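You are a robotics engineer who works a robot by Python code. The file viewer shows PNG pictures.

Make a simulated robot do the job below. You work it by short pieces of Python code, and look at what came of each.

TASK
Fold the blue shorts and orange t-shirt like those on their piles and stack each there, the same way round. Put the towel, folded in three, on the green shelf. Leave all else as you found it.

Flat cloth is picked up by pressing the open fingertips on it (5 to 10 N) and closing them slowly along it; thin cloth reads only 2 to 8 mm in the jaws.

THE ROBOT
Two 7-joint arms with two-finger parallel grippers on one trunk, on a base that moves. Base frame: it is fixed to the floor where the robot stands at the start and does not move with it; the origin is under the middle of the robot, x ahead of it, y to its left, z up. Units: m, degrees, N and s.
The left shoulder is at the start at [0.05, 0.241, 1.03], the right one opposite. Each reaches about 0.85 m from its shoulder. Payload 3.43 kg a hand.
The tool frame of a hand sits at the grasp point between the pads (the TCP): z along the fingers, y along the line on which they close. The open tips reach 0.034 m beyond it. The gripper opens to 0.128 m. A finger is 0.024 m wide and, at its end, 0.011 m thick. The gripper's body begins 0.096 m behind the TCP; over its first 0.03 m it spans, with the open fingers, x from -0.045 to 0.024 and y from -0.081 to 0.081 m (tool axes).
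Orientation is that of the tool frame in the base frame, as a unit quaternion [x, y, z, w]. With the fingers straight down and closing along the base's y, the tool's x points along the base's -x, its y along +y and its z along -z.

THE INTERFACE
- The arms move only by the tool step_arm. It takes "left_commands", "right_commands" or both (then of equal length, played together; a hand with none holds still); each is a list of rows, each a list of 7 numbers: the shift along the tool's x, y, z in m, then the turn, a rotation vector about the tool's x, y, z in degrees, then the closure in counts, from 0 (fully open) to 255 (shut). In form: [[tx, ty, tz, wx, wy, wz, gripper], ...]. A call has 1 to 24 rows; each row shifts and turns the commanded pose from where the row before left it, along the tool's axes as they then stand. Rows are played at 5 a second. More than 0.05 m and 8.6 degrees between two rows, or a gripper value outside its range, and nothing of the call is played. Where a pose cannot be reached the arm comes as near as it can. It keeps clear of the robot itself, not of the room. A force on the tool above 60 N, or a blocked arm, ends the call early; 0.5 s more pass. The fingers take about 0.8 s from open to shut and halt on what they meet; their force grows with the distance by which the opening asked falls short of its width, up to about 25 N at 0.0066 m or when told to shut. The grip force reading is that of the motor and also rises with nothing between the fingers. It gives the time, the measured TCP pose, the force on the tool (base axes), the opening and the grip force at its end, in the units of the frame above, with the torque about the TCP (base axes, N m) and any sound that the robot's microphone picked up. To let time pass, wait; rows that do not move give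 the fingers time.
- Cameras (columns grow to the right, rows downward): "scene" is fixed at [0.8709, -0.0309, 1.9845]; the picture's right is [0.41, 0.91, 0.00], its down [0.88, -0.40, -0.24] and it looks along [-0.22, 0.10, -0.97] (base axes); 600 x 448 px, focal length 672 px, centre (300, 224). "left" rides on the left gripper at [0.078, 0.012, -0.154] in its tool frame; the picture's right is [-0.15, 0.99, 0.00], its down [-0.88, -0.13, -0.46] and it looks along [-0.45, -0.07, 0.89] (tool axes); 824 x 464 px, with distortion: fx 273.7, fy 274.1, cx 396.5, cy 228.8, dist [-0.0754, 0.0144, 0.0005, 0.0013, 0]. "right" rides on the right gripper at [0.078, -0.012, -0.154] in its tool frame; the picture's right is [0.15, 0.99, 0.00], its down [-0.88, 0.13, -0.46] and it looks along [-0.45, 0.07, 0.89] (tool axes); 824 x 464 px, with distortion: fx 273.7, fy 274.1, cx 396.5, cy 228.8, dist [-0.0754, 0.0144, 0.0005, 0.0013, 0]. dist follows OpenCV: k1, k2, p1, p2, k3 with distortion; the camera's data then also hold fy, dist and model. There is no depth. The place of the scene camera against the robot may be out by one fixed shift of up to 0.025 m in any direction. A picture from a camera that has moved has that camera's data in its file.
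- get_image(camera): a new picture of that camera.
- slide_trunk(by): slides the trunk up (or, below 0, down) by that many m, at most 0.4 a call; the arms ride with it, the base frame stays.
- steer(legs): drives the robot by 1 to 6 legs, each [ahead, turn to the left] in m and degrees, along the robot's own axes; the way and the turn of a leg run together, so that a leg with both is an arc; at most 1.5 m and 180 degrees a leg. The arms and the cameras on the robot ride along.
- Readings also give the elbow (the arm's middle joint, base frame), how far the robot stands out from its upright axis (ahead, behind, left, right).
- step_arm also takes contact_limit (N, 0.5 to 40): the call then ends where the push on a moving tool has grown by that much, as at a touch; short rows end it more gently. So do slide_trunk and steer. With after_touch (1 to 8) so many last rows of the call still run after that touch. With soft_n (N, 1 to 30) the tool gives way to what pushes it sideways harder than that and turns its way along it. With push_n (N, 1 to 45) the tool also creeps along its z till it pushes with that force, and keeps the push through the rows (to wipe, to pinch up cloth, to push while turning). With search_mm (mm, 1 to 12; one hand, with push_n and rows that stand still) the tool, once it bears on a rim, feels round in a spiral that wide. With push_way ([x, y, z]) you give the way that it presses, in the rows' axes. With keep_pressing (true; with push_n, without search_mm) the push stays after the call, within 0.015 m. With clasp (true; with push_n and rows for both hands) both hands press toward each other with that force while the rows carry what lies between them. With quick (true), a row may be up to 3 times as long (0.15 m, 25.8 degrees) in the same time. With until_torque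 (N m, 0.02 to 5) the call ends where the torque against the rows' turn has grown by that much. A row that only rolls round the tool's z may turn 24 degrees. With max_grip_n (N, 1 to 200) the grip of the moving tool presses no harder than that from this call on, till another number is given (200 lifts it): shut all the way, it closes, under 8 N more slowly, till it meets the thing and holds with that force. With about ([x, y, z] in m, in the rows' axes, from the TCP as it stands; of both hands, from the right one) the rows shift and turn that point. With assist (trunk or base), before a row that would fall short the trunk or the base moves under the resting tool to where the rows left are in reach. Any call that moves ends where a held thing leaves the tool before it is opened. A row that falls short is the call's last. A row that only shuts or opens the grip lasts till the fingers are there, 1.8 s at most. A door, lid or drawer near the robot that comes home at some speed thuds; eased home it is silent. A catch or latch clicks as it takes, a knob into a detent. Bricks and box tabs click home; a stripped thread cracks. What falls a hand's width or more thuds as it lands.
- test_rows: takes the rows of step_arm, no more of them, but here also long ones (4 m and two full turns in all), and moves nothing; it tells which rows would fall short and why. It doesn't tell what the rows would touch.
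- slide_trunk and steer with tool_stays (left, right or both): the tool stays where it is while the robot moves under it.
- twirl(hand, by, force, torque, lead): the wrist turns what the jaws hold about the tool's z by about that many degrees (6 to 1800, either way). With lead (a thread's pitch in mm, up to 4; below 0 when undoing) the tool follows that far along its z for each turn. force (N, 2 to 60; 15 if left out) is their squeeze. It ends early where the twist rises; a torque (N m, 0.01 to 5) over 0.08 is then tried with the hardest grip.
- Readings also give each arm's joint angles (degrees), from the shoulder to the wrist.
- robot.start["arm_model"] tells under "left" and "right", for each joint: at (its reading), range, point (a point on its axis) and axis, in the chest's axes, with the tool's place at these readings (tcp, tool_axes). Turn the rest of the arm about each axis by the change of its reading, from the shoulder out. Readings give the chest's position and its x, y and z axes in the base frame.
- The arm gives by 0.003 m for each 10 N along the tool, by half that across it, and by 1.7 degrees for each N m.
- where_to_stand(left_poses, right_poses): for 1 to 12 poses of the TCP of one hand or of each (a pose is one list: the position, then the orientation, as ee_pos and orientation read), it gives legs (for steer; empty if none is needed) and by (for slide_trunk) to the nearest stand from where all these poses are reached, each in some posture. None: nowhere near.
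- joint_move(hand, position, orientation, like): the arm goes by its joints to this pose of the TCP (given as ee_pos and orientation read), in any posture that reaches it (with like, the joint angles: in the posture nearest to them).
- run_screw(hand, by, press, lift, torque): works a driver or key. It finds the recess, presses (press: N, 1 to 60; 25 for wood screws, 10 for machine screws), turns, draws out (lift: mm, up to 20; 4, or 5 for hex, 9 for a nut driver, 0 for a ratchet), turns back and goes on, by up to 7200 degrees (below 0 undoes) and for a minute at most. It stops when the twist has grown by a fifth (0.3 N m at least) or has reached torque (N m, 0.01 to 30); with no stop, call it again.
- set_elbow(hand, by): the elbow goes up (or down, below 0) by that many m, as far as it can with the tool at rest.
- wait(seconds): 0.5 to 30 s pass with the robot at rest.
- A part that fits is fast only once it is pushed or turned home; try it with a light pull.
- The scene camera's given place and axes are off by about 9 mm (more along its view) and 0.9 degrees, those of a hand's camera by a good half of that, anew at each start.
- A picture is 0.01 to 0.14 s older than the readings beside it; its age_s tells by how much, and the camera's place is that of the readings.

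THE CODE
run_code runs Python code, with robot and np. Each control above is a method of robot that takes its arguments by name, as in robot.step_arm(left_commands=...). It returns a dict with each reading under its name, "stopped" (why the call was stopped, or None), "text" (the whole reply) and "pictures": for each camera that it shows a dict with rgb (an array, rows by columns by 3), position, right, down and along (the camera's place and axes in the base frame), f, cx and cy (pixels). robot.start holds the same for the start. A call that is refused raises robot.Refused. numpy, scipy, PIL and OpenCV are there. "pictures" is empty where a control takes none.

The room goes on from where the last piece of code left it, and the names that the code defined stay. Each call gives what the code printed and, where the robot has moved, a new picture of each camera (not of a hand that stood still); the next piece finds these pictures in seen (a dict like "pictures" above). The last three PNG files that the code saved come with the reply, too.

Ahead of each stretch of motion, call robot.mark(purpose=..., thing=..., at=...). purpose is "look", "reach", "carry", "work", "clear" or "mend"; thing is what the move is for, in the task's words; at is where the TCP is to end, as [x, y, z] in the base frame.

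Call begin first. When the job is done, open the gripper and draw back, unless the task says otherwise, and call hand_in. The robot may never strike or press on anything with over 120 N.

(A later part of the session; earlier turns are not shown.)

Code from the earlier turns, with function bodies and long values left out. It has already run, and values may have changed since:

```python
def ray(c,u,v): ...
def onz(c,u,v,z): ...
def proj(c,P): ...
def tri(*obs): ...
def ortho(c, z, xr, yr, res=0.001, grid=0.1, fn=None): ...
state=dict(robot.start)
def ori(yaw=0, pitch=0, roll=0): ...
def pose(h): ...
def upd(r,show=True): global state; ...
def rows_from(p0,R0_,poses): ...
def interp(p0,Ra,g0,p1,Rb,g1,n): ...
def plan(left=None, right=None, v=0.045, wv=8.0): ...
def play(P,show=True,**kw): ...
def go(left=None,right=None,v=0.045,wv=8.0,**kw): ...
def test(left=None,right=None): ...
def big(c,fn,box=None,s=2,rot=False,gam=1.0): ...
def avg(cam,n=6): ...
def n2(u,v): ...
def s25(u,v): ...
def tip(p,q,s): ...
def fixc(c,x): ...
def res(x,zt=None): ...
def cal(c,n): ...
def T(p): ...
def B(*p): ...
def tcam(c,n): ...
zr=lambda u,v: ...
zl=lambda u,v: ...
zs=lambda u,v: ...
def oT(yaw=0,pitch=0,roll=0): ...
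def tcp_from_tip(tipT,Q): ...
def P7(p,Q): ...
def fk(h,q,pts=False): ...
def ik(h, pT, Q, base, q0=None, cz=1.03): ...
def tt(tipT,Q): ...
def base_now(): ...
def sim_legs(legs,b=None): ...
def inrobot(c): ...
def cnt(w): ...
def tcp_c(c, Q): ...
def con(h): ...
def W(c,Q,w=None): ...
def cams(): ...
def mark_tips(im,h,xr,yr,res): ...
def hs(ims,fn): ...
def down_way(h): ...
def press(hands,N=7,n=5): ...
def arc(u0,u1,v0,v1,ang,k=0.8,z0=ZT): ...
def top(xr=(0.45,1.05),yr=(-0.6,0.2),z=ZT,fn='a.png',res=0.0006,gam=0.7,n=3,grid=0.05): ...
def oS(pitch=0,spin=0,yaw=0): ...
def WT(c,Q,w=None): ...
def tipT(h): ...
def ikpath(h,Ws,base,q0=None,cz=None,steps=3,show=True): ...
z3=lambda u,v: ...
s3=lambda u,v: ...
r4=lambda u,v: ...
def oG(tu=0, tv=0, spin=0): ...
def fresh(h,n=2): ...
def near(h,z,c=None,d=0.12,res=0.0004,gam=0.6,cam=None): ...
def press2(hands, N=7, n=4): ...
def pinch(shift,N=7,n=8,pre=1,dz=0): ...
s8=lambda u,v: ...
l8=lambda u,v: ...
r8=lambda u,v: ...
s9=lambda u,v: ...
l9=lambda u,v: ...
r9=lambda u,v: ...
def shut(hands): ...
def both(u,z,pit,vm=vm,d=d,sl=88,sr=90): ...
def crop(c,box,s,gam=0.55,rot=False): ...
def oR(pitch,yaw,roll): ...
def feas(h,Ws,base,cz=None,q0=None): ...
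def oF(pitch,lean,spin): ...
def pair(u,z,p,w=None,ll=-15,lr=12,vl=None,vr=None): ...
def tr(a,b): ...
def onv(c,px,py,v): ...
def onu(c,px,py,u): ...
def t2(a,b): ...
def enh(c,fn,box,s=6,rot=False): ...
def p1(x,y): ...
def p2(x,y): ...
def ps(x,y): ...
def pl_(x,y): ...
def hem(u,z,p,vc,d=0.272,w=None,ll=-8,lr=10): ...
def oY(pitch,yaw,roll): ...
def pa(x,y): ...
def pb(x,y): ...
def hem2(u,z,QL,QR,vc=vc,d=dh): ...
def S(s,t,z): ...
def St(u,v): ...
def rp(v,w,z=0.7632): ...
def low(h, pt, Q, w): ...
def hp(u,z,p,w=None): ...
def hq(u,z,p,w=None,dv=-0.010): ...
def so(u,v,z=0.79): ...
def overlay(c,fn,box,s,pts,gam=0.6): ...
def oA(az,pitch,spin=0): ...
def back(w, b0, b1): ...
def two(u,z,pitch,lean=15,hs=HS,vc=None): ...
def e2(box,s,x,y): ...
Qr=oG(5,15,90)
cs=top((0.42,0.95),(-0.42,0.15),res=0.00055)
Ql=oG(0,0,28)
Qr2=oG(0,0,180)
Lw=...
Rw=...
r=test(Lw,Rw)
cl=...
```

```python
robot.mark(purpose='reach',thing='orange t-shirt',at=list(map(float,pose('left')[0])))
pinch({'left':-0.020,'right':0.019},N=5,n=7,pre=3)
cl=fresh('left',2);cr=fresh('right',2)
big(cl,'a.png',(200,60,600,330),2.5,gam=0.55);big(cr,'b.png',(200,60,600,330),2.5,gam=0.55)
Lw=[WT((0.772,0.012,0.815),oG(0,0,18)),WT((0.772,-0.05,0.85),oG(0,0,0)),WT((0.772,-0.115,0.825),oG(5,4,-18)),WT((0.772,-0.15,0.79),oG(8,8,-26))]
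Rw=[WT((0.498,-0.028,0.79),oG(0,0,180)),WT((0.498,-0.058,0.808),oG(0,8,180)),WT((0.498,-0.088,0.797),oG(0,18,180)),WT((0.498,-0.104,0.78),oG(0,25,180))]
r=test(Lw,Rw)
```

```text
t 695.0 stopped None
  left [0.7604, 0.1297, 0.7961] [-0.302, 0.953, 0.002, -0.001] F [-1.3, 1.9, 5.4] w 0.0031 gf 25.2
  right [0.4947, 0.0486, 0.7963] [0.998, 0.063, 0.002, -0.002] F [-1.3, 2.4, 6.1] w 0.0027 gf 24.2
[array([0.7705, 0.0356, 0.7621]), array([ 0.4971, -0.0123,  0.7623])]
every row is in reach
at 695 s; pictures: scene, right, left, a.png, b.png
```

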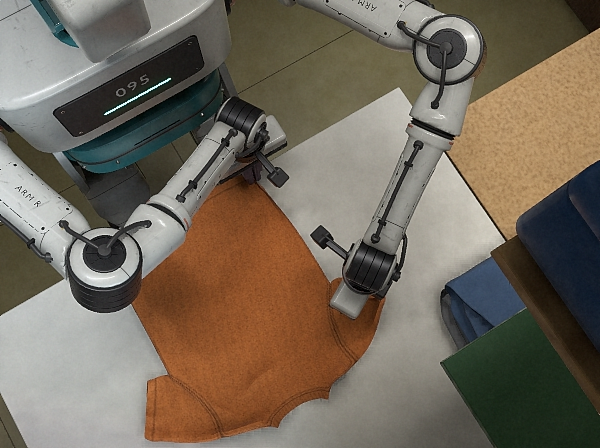

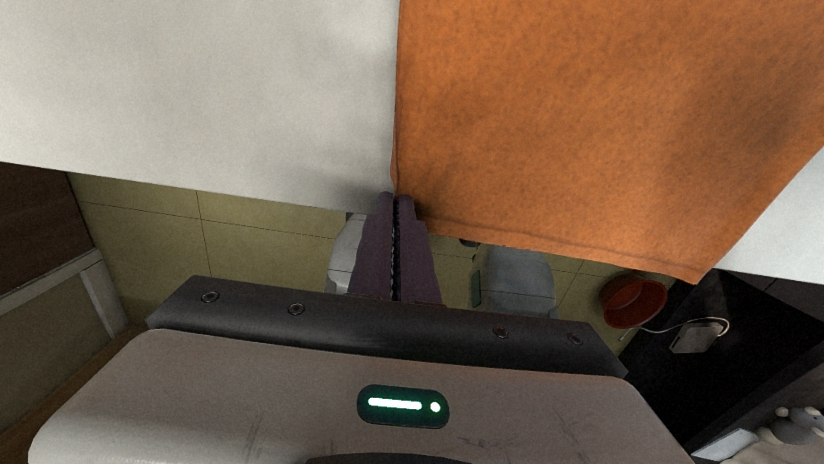

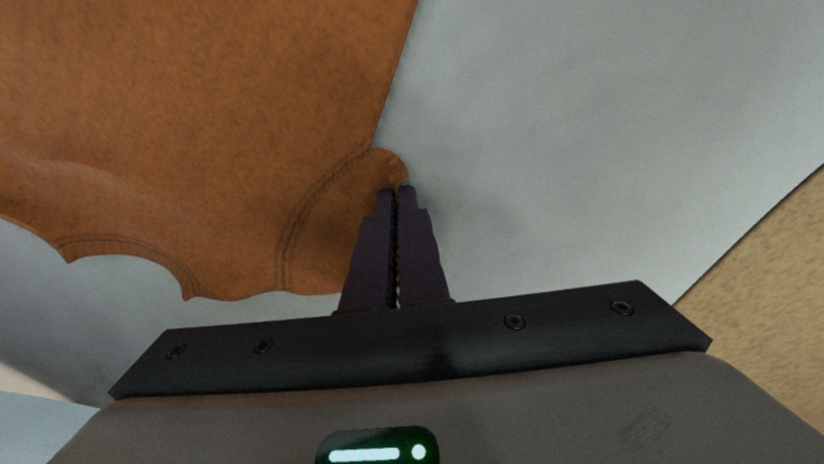

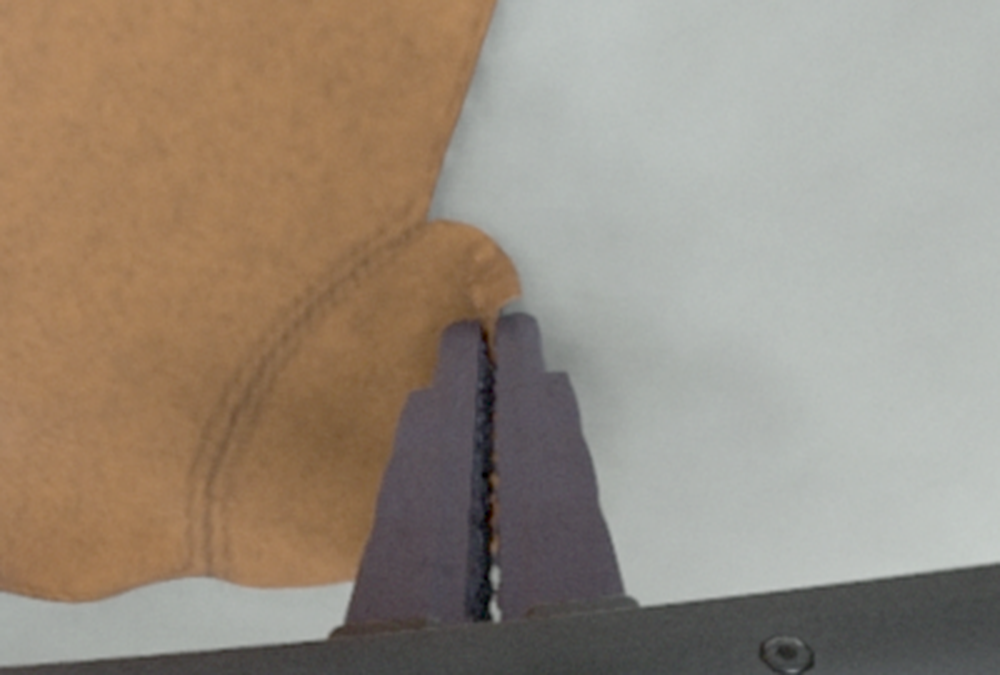

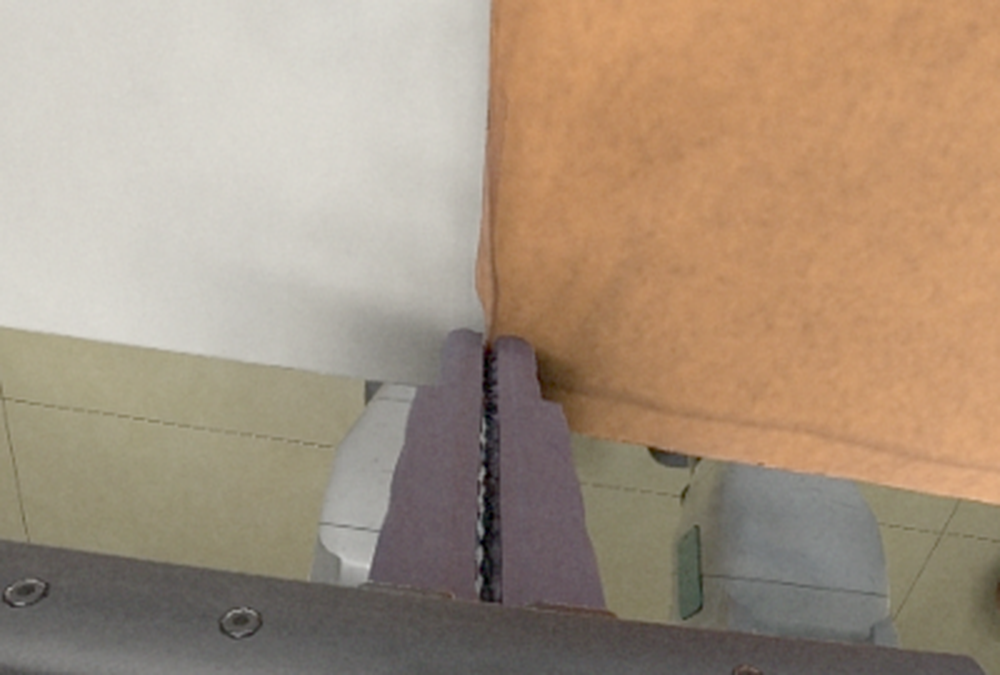

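```python
Lw=[WT((0.772,0.015,0.818),oG(0,0,18)),WT((0.773,-0.048,0.853),oG(0,0,0)),WT((0.773,-0.112,0.828),oG(5,4,-18)),WT((0.773,-0.148,0.79),oG(8,8,-26))]
Rw=[WT((0.497,-0.024,0.792),oG(0,0,180)),WT((0.496,-0.056,0.812),oG(0,8,180)),WT((0.496,-0.087,0.80),oG(0,18,180)),WT((0.496,-0.103,0.781),oG(0,25,180))]
robot.mark(purpose='work',thing='orange t-shirt',at=list(map(float,Lw[-1][0])))
go(Lw,Rw,v=0.022)
cs=top((0.42,0.95),(-0.42,0.15),res=0.00055)
```

```text
t 698.3 stopped None
  left [0.7798, -0.0575, 0.8214] [0.165, 0.982, 0.083, 0.049] F [0.7, 0.2, -1.0] w 0.0027 gf 25.6
  right [0.5067, -0.0569, 0.8095] [0.975, 0.06, -0.017, -0.212] F [-0.3, 0.4, -1.4] w 0.0027 gf 25.3
at 699 s; pictures: scene, right, left, a.png
```

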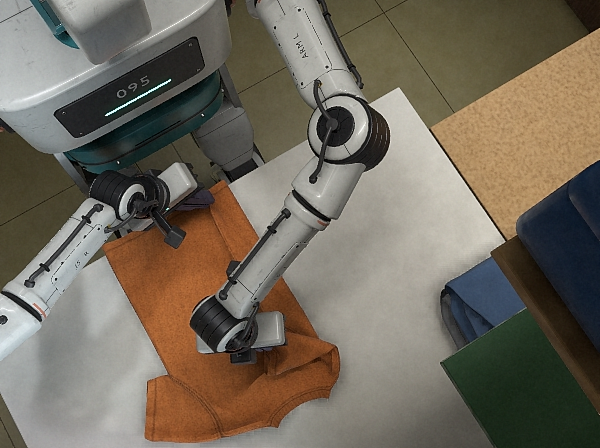

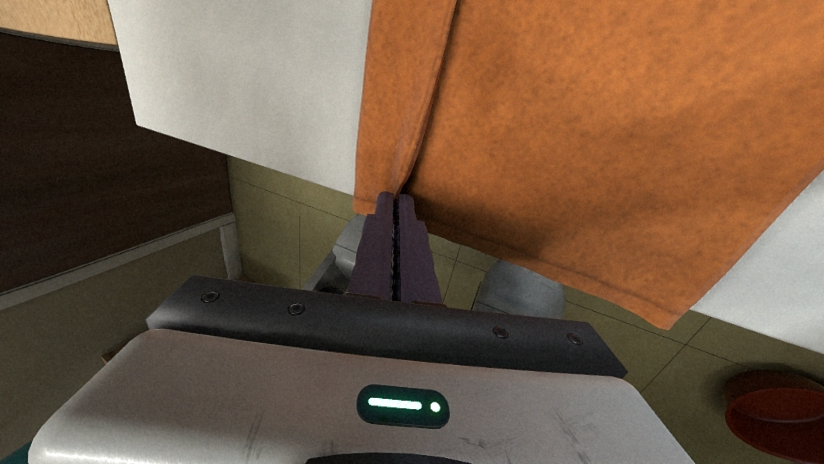

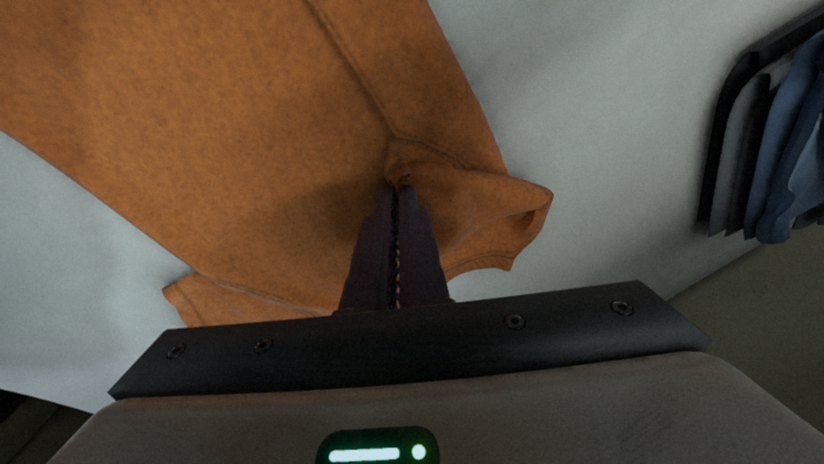

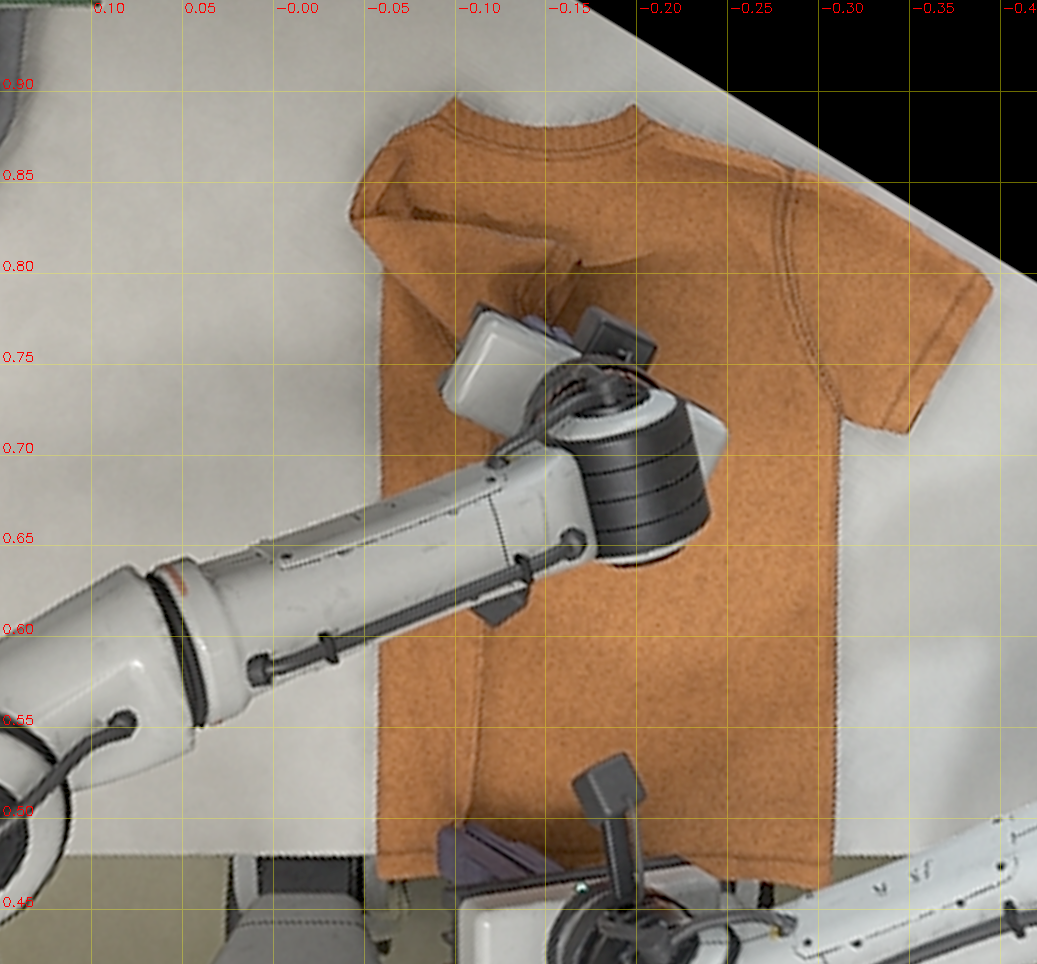

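```python
cl=fresh('left',3);big(cl,'a.png',(330,100,590,300),4,gam=0.55)
big(cs,'b.png',(230,310,360,420),8,gam=0.7)
print(tri((cl,552,194),(cs,337,346)))
```

```text
(array([ 0.8331, -0.0458,  0.7967]), [0.0029, 0.0029])
at 699 s; pictures: a.png, b.png
```

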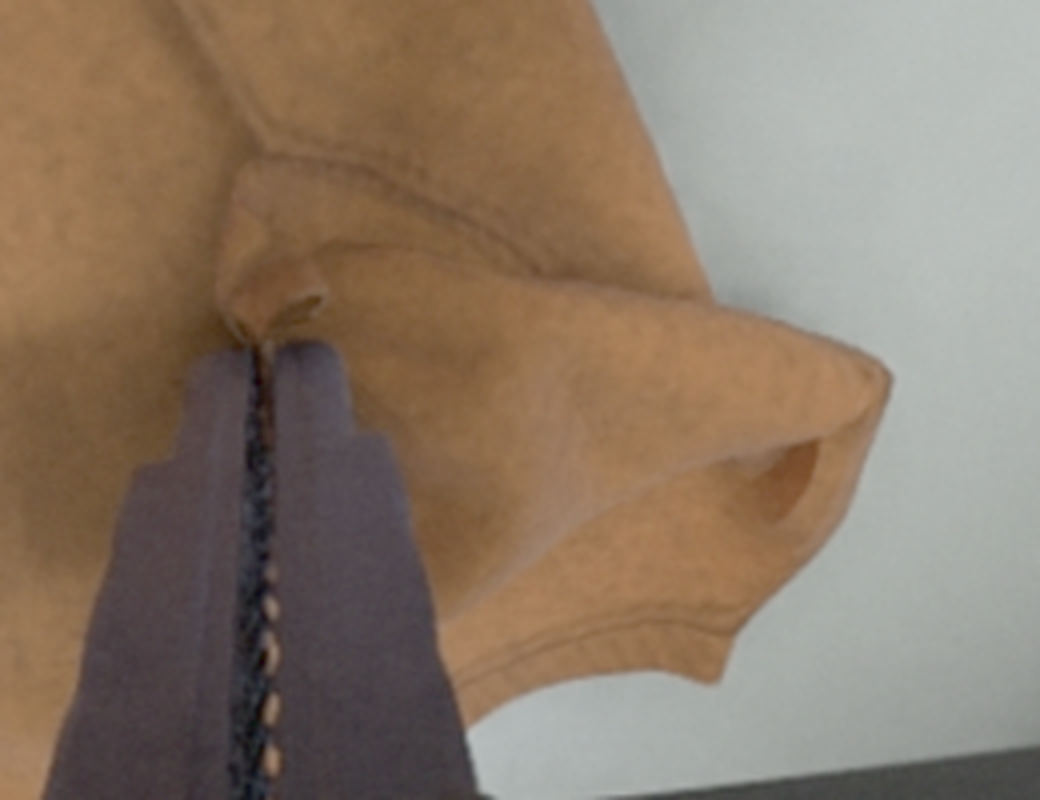

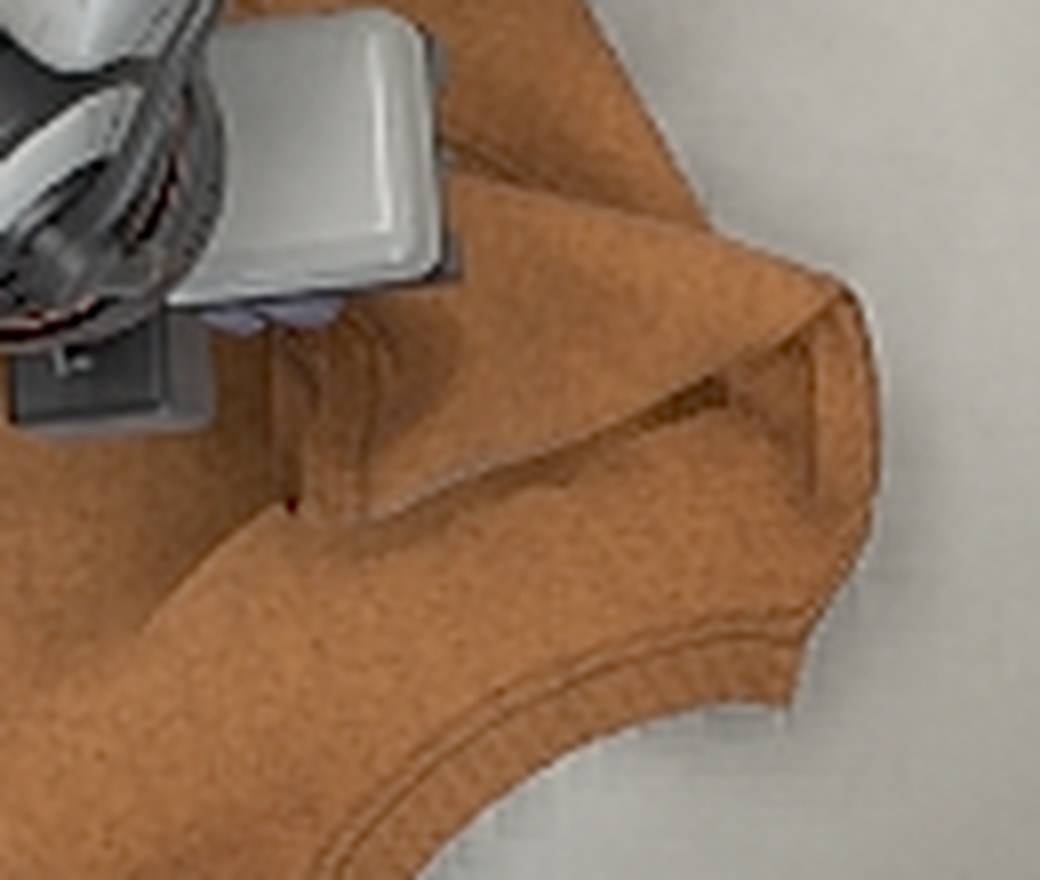

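```python
Lw=[WT((0.787,-0.168,0.787),oG(6,10,-32))]
Rw=[WT((0.497,-0.109,0.779),oG(0,28,180))]
robot.mark(purpose='work',thing='orange t-shirt',at=list(map(float,Lw[-1][0])))
go(Lw,Rw,v=0.008)
cs=top((0.42,0.95),(-0.42,0.15),res=0.00055)
cl=fresh('left',3);big(cl,'b.png',(330,100,590,300),4,gam=0.55)
```

```text
t 700.0 stopped None
  left [0.7993, -0.0767, 0.82] [0.214, 0.972, 0.1, 0.02] F [0.0, 1.2, -1.6] w 0.0027 gf 25.2
  right [0.5088, -0.0631, 0.8087] [0.968, 0.059, -0.014, -0.244] F [1.0, 0.2, -2.0] w 0.0027 gf 24.9
at 700 s; pictures: scene, right, left, a.png, b.png
```

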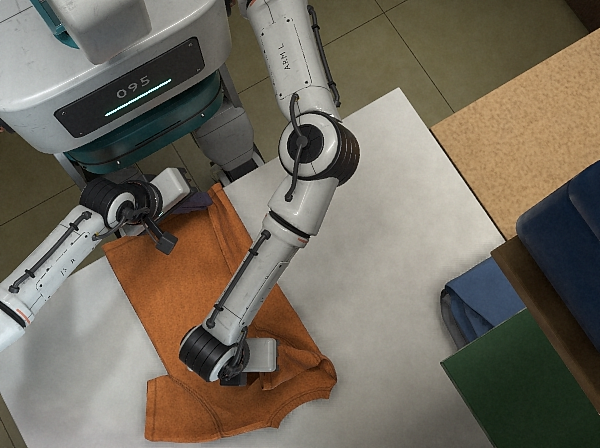

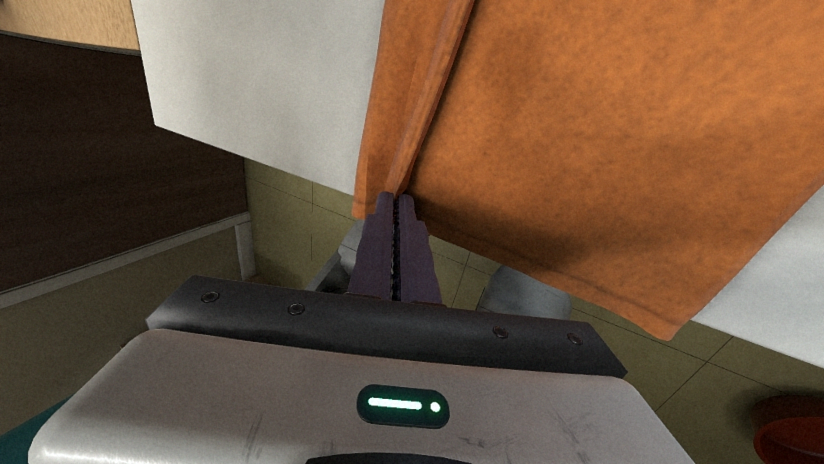

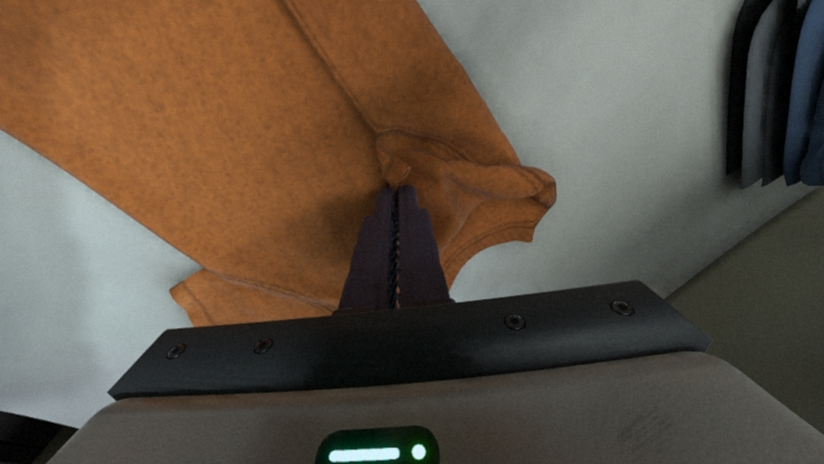

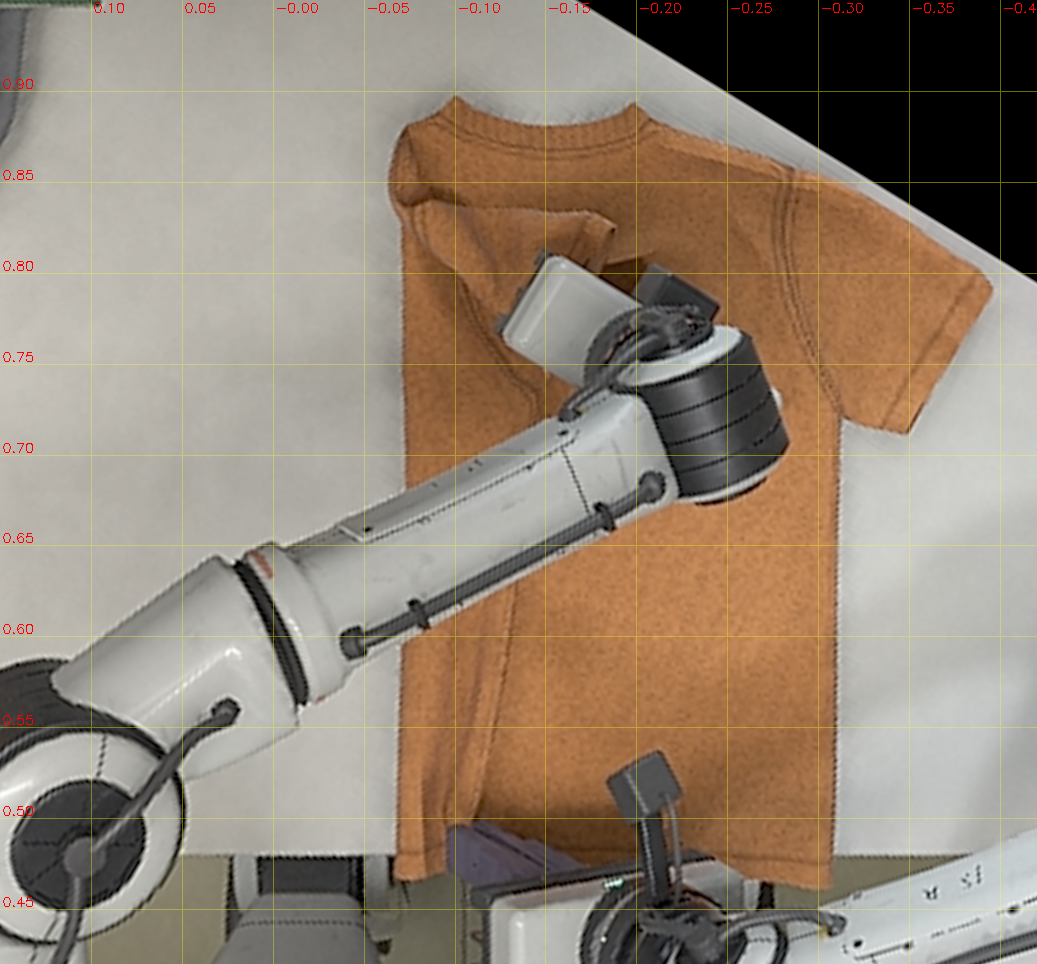

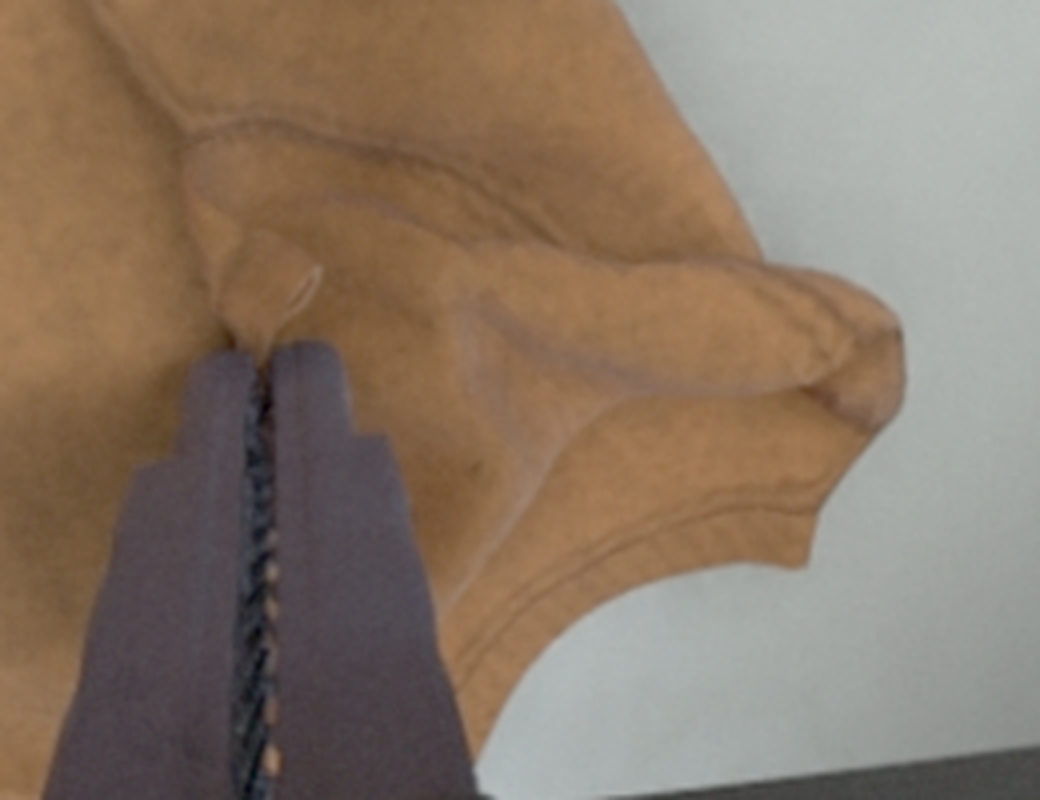

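```python
Lw=[WT((0.785,-0.161,0.783),oG(6,14,-32)),WT((0.786,-0.167,0.783),oG(6,14,-32),0.022),WT((0.795,-0.195,0.79),oG(6,14,-32),0.025),WT((0.73,-0.20,0.85),oG(0,0,-50),0.045)]
Rw=[WT((0.497,-0.103,0.778),oG(0,28,180)),WT((0.497,-0.109,0.778),oG(0,28,180),0.022),WT((0.497,-0.138,0.783),oG(0,28,180),0.025),WT((0.53,-0.33,0.85),oG(0,20,130),0.045)]
r=test(Lw,Rw)
if 'every row is in reach' in r['text']:
    robot.mark(purpose='clear',thing='orange t-shirt',at=list(map(float,Lw[-1][0])))
    go(Lw,Rw,v=[0.004,0.0016,0.01,0.04])
    cs=top((0.42,0.95),(-0.42,0.15),res=0.00055)
```

```text
left hand would fall short: row 3 (row 3: the arm would meet the robot's body; short by 0.02 m and 0.0 degrees; another posture of the arm reaches the last pose; with assist the robot looks for a place from which the rows are in reach)
right hand would fall short: row 4 (row 4: joint 4 at its end (1 is at the shoulder); short by 0.204 m and 50.0 degrees; the last pose is in reach with the trunk moved by 0.05 m; with assist the robot looks for a place from which the rows are in reach)
at 700 s; pictures: scene
```

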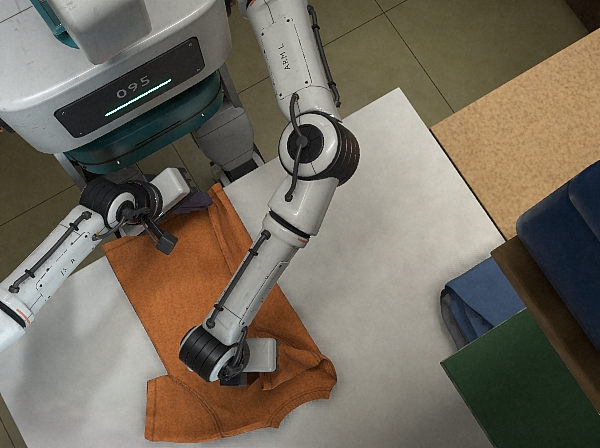

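```python
Lw=[WT((0.785,-0.161,0.783),oG(6,10,-32)),WT((0.786,-0.167,0.783),oG(6,8,-32),0.022),WT((0.795,-0.193,0.79),oG(4,-4,-32),0.025),WT((0.75,-0.15,0.84),oG(0,-8,-70),0.035),WT((0.60,-0.14,0.86),oG(0,-8,-130),0.045)]
Rw=[WT((0.497,-0.103,0.778),oG(0,28,180)),WT((0.497,-0.109,0.778),oG(0,28,180),0.022),WT((0.499,-0.136,0.783),oG(0,24,180),0.025),WT((0.56,-0.25,0.84),oG(0,12,125),0.035),WT((0.70,-0.36,0.86),oG(0,8,60),0.045)]
r=test(Lw,Rw)
if 'every row is in reach' in r['text']:
    robot.mark(purpose='clear',thing='orange t-shirt',at=list(map(float,Lw[-1][0])))
    go(Lw,Rw,v=[0.004,0.0016,0.01,0.04,0.04])
    cs=top((0.42,0.95),(-0.42,0.15),res=0.00055)
```

```text
every row is in reach
t 706.8 stopped None
  left [0.6127, -0.061, 0.8942] [0.877, 0.476, -0.023, 0.062] F [0.4, 1.3, -1.9] w 0.0449 gf 0.2
  right [0.739, -0.2764, 0.8945] [-0.549, 0.833, 0.062, 0.031] F [-1.7, -1.2, -1.0] w 0.0456 gf 0.2
at 707 s; pictures: scene, right, left, a.png
```

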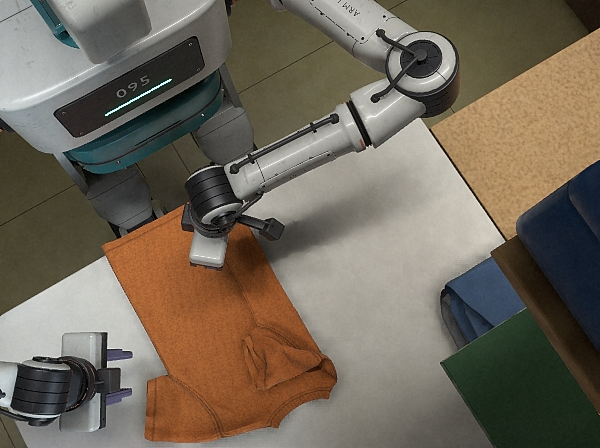

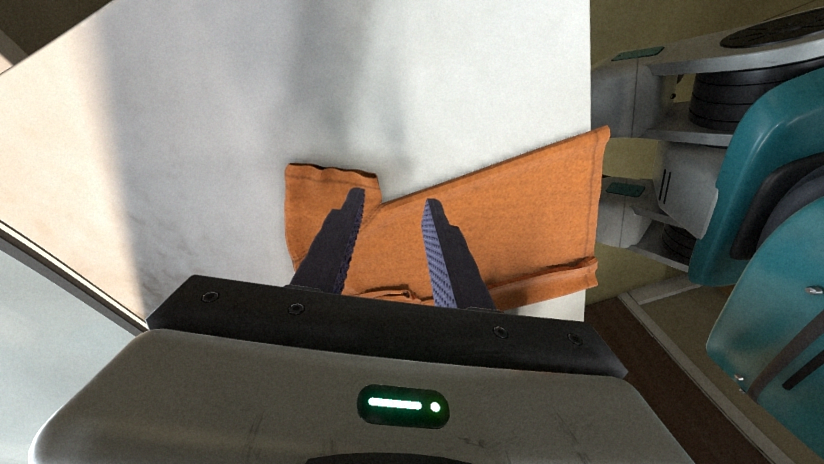

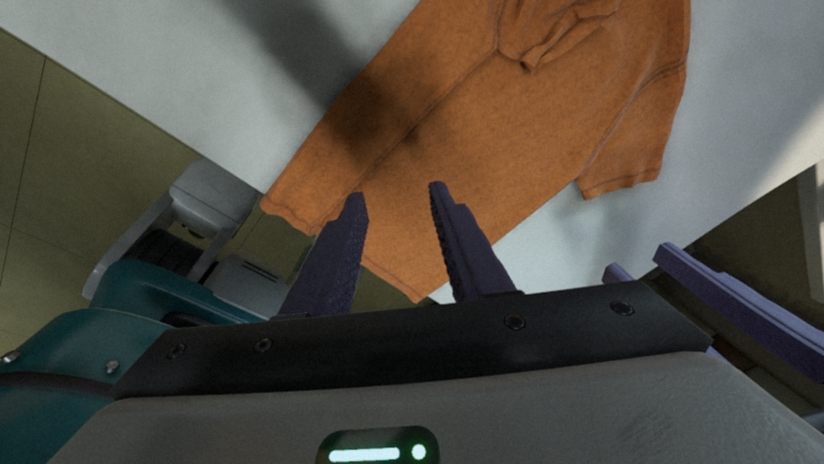

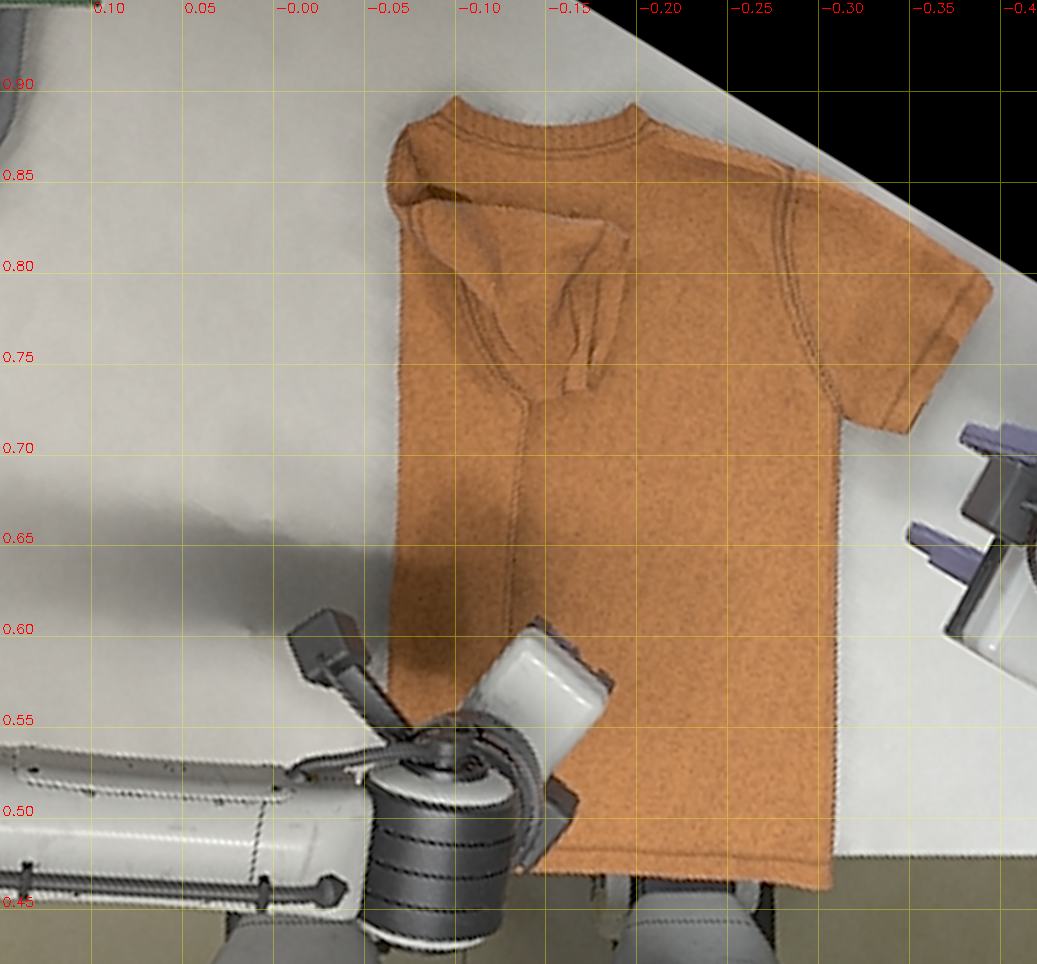

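```python
cr=fresh('right',3);big(cr,'b.png',(470,220,630,330),6,gam=0.6)
cl=fresh('left',3);big(cl,'c.png',(240,140,400,280),6,gam=0.55)
b0=base_now();b1=sim_legs([[0,-11]])
Ql2=oG(0,0,-180);Qr=oG(0,0,-30)
LwA=[WT((0.505,-0.30,0.81),Ql2,0.045),WT((0.497,-0.3065,0.769),Ql2,0.045)]
RwA=[WT((0.76,-0.378,0.81),Qr,0.045),WT((0.7605,-0.376,0.769),Qr,0.045)]
LwF=[WT((0.496,-0.276,0.792),oG(0,0,-180)),WT((0.495,-0.245,0.81),oG(0,-8,-180)),WT((0.495,-0.214,0.80),oG(0,-18,-180)),WT((0.495,-0.198,0.78),oG(0,-26,-180))]
RwF=[WT((0.773,-0.335,0.82),oG(0,0,-18)),WT((0.777,-0.26,0.862),oG(0,0,0)),WT((0.783,-0.18,0.835),oG(4,4,20)),WT((0.785,-0.138,0.789),oG(6,6,32))]
LwE=[WT((0.497,-0.165,0.783),oG(0,-24,-180))];RwE=[WT((0.795,-0.108,0.79),oG(4,15,32))]
r=test([back(w,b0,b1) for w in LwA+LwF+LwE],[back(w,b0,b1) for w in RwA+RwF+RwE])
```

```text
every row is in reach
at 707 s; pictures: scene, b.png, c.png
```

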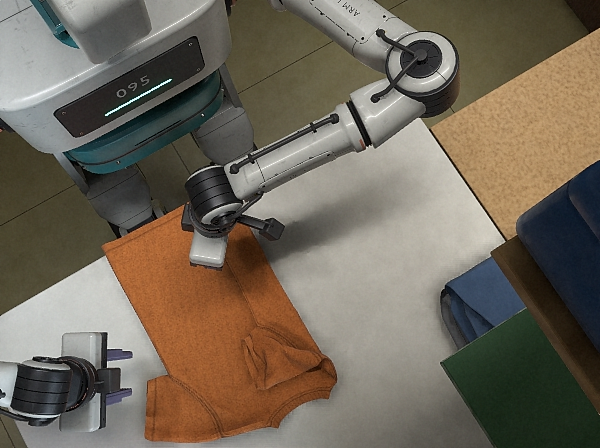

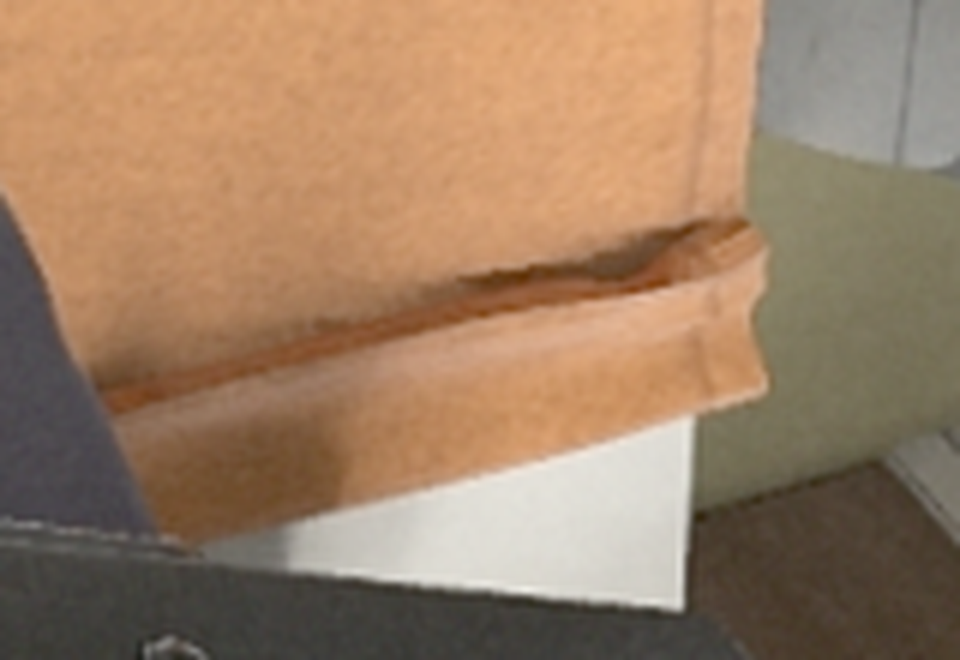

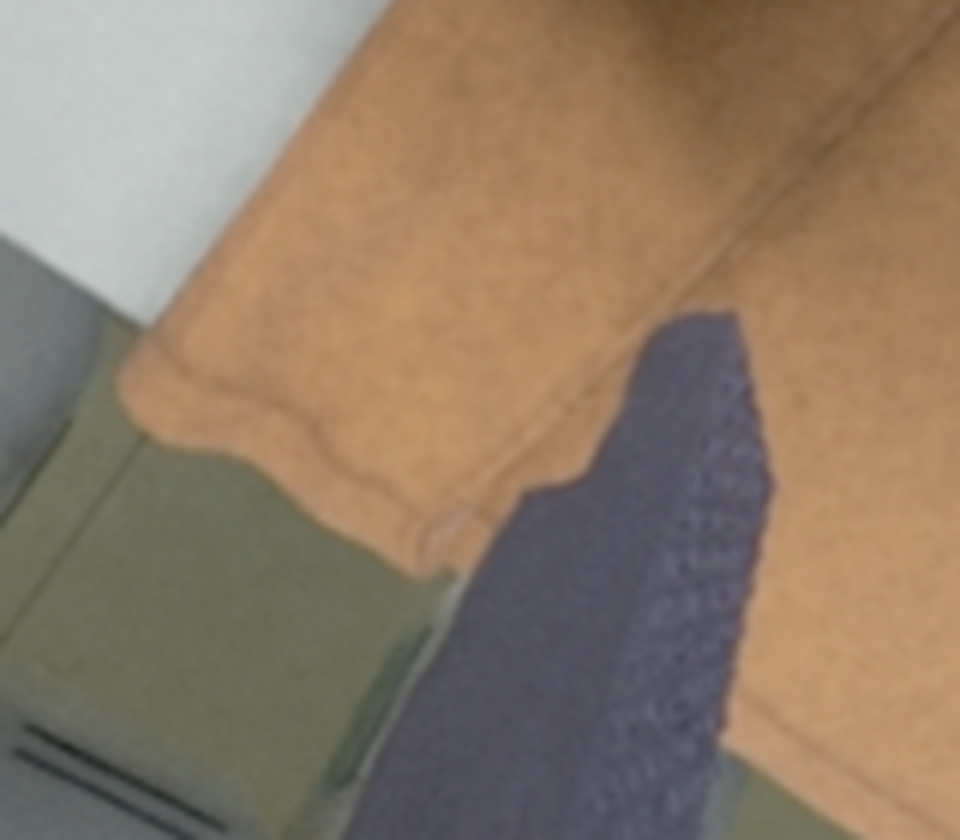

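```python
robot.mark(purpose='reach',thing='orange t-shirt',at=list(map(float,RwA[-1][0])))
upd(robot.steer(legs=[[0,-11]]));print(base_now())
r=test(LwA+LwF+LwE,RwA+RwF+RwE)
if 'every row is in reach' in r['text']:
    go(LwA,RwA,v=[0.04,0.02])
    cl=fresh('left',2);cr=fresh('right',2)
    big(cl,'a.png',(200,60,600,330),2.5,gam=0.55);big(cr,'b.png',(200,60,600,330),2.5,gam=0.55)
    print(tipT('left'),tipT('right'))
```

```text
t 708.0 stopped None
  left [0.6118, -0.1234, 0.8939] [0.92, 0.386, -0.03, 0.06] F [1.0, 1.2, -0.4] w 0.0449 gf 0.1
  right [0.6949, -0.3587, 0.895] [-0.467, 0.882, 0.058, 0.037] F [-1.0, -1.2, -0.1] w 0.0456 gf 0.0
(np.float64(0.275), np.float64(-0.123), -10.6)
every row is in reach
t 711.1 stopped None
  left [0.5303, -0.2434, 0.8031] [0.998, 0.062, -0.002, -0.003] F [0.6, 1.5, 0.1] w 0.0449 gf 0.1
  right [0.8004, -0.2797, 0.8033] [0.197, 0.98, -0.001, 0.0] F [-0.9, 0.3, 0.9] w 0.0456 gf 0.1
[ 0.4963 -0.3063  0.7691] [ 0.7601 -0.3758  0.7693]
at 711 s; pictures: scene, right, left, a.png, b.png
```

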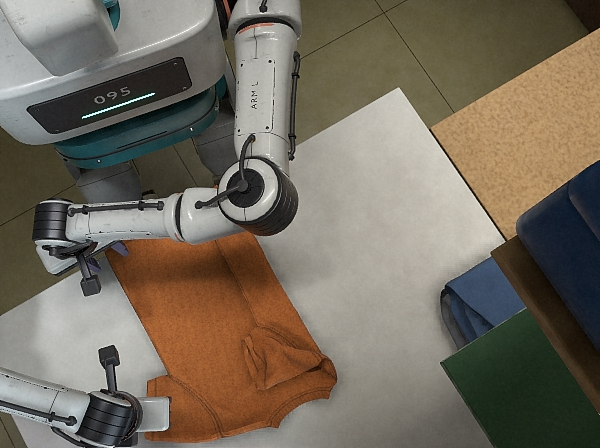

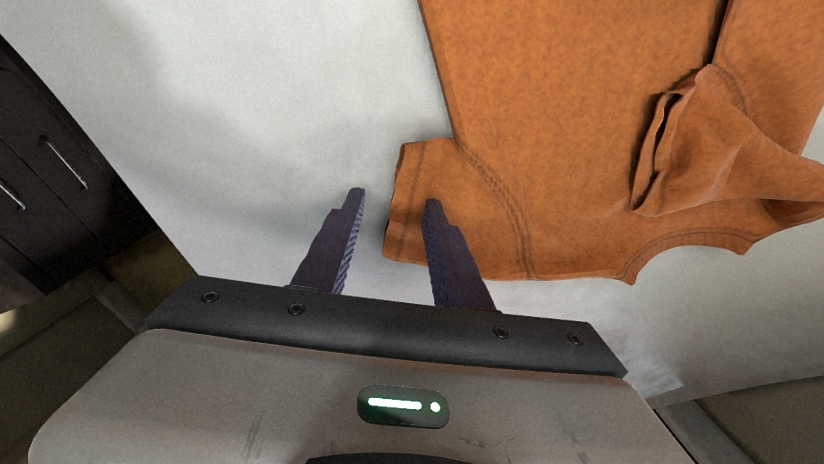

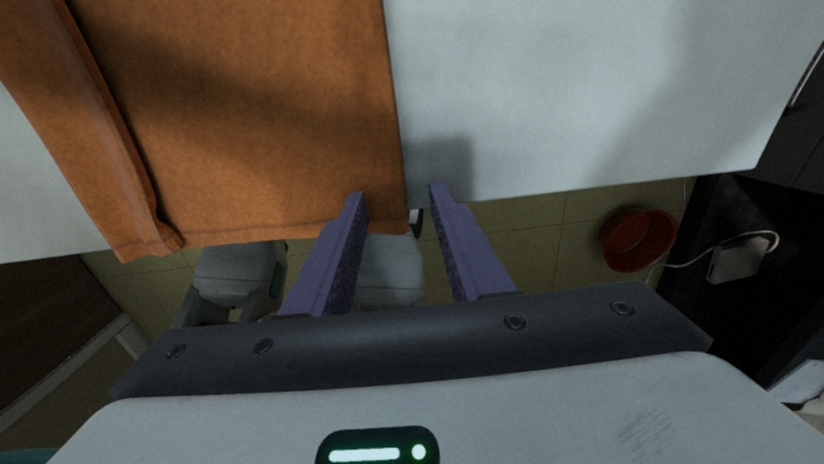

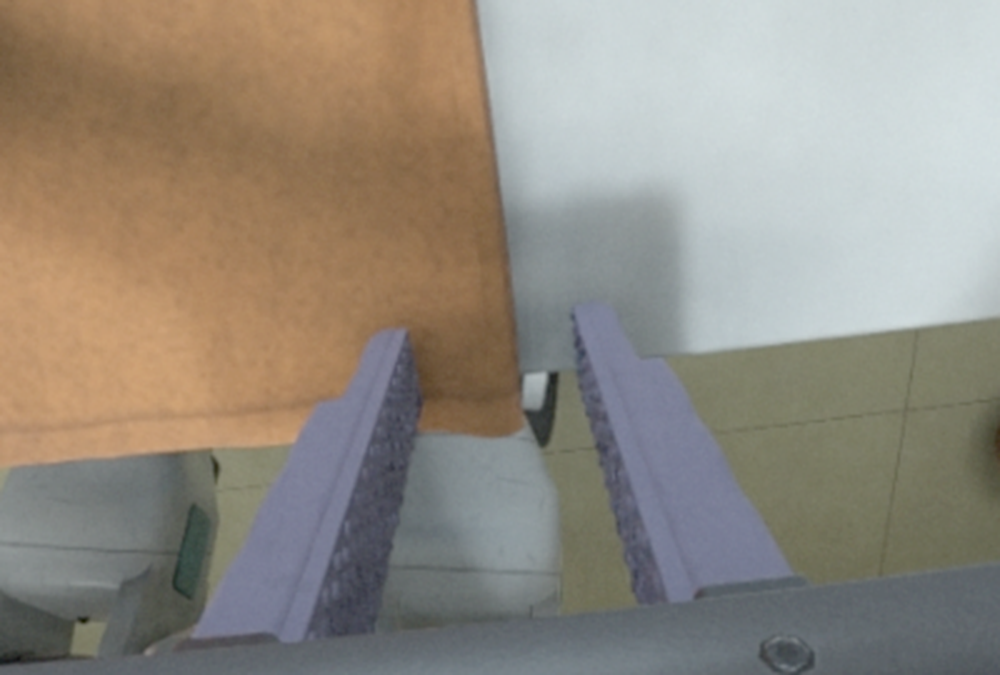

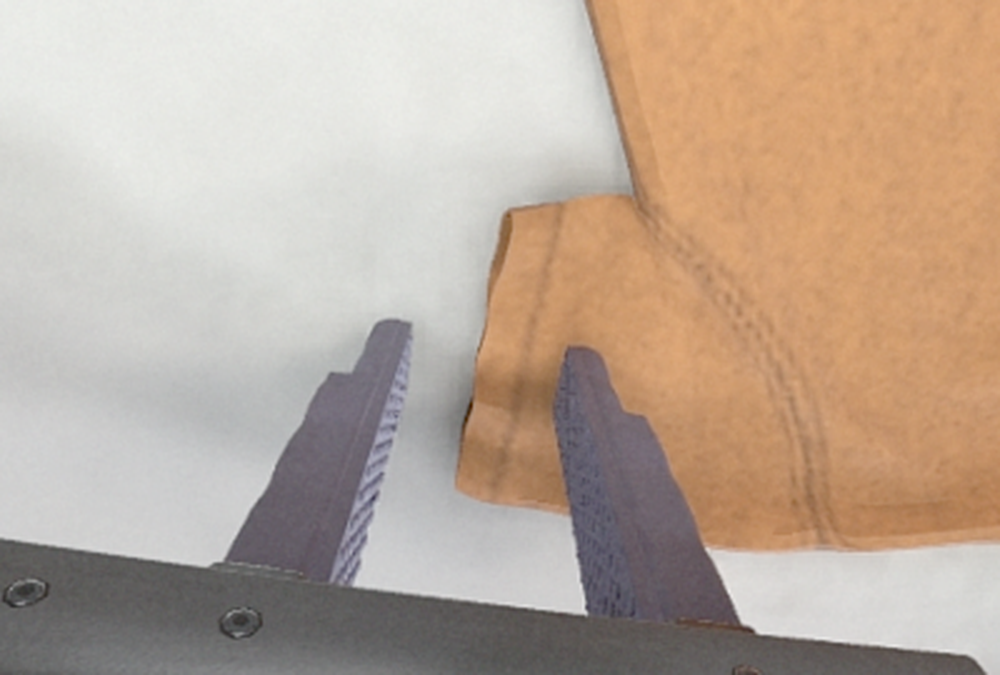

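```python
robot.mark(purpose='reach',thing='orange t-shirt',at=list(map(float,pose('right')[0])))
pinch({'left':-0.019,'right':0.020},N=5,n=7,pre=3)
if state['left_grip_width']>0.0015 and state['right_grip_width']>0.0015:
    robot.mark(purpose='work',thing='orange t-shirt',at=list(map(float,RwF[-1][0])))
    go(LwF,RwF,v=0.022)
cs=top((0.42,0.95),(-0.42,0.15),res=0.00055)
```

```text
t 713.6 stopped None
  left [0.5281, -0.2254, 0.7963] [0.998, 0.062, 0.001, -0.001] F [0.5, 1.1, 7.1] w 0.0024 gf 25.3
  right [0.8088, -0.2609, 0.7961] [0.197, 0.98, -0.001, 0.001] F [-1.3, 0.2, 3.6] w 0.0034 gf 3.5
[array([ 0.4966, -0.2884,  0.7623]), array([ 0.7708, -0.3581,  0.7621])]
t 717.5 stopped None
  left [0.5144, -0.1202, 0.8083] [0.973, 0.059, 0.012, 0.224] F [1.0, 1.0, -1.6] w 0.0024 gf 24.8
  right [0.7936, -0.0442, 0.8211] [-0.331, 0.941, 0.043, 0.063] F [-0.5, 0.2, 0.0] w 0.0034 gf 3.6
at 718 s; pictures: scene, right, left, a.png
```

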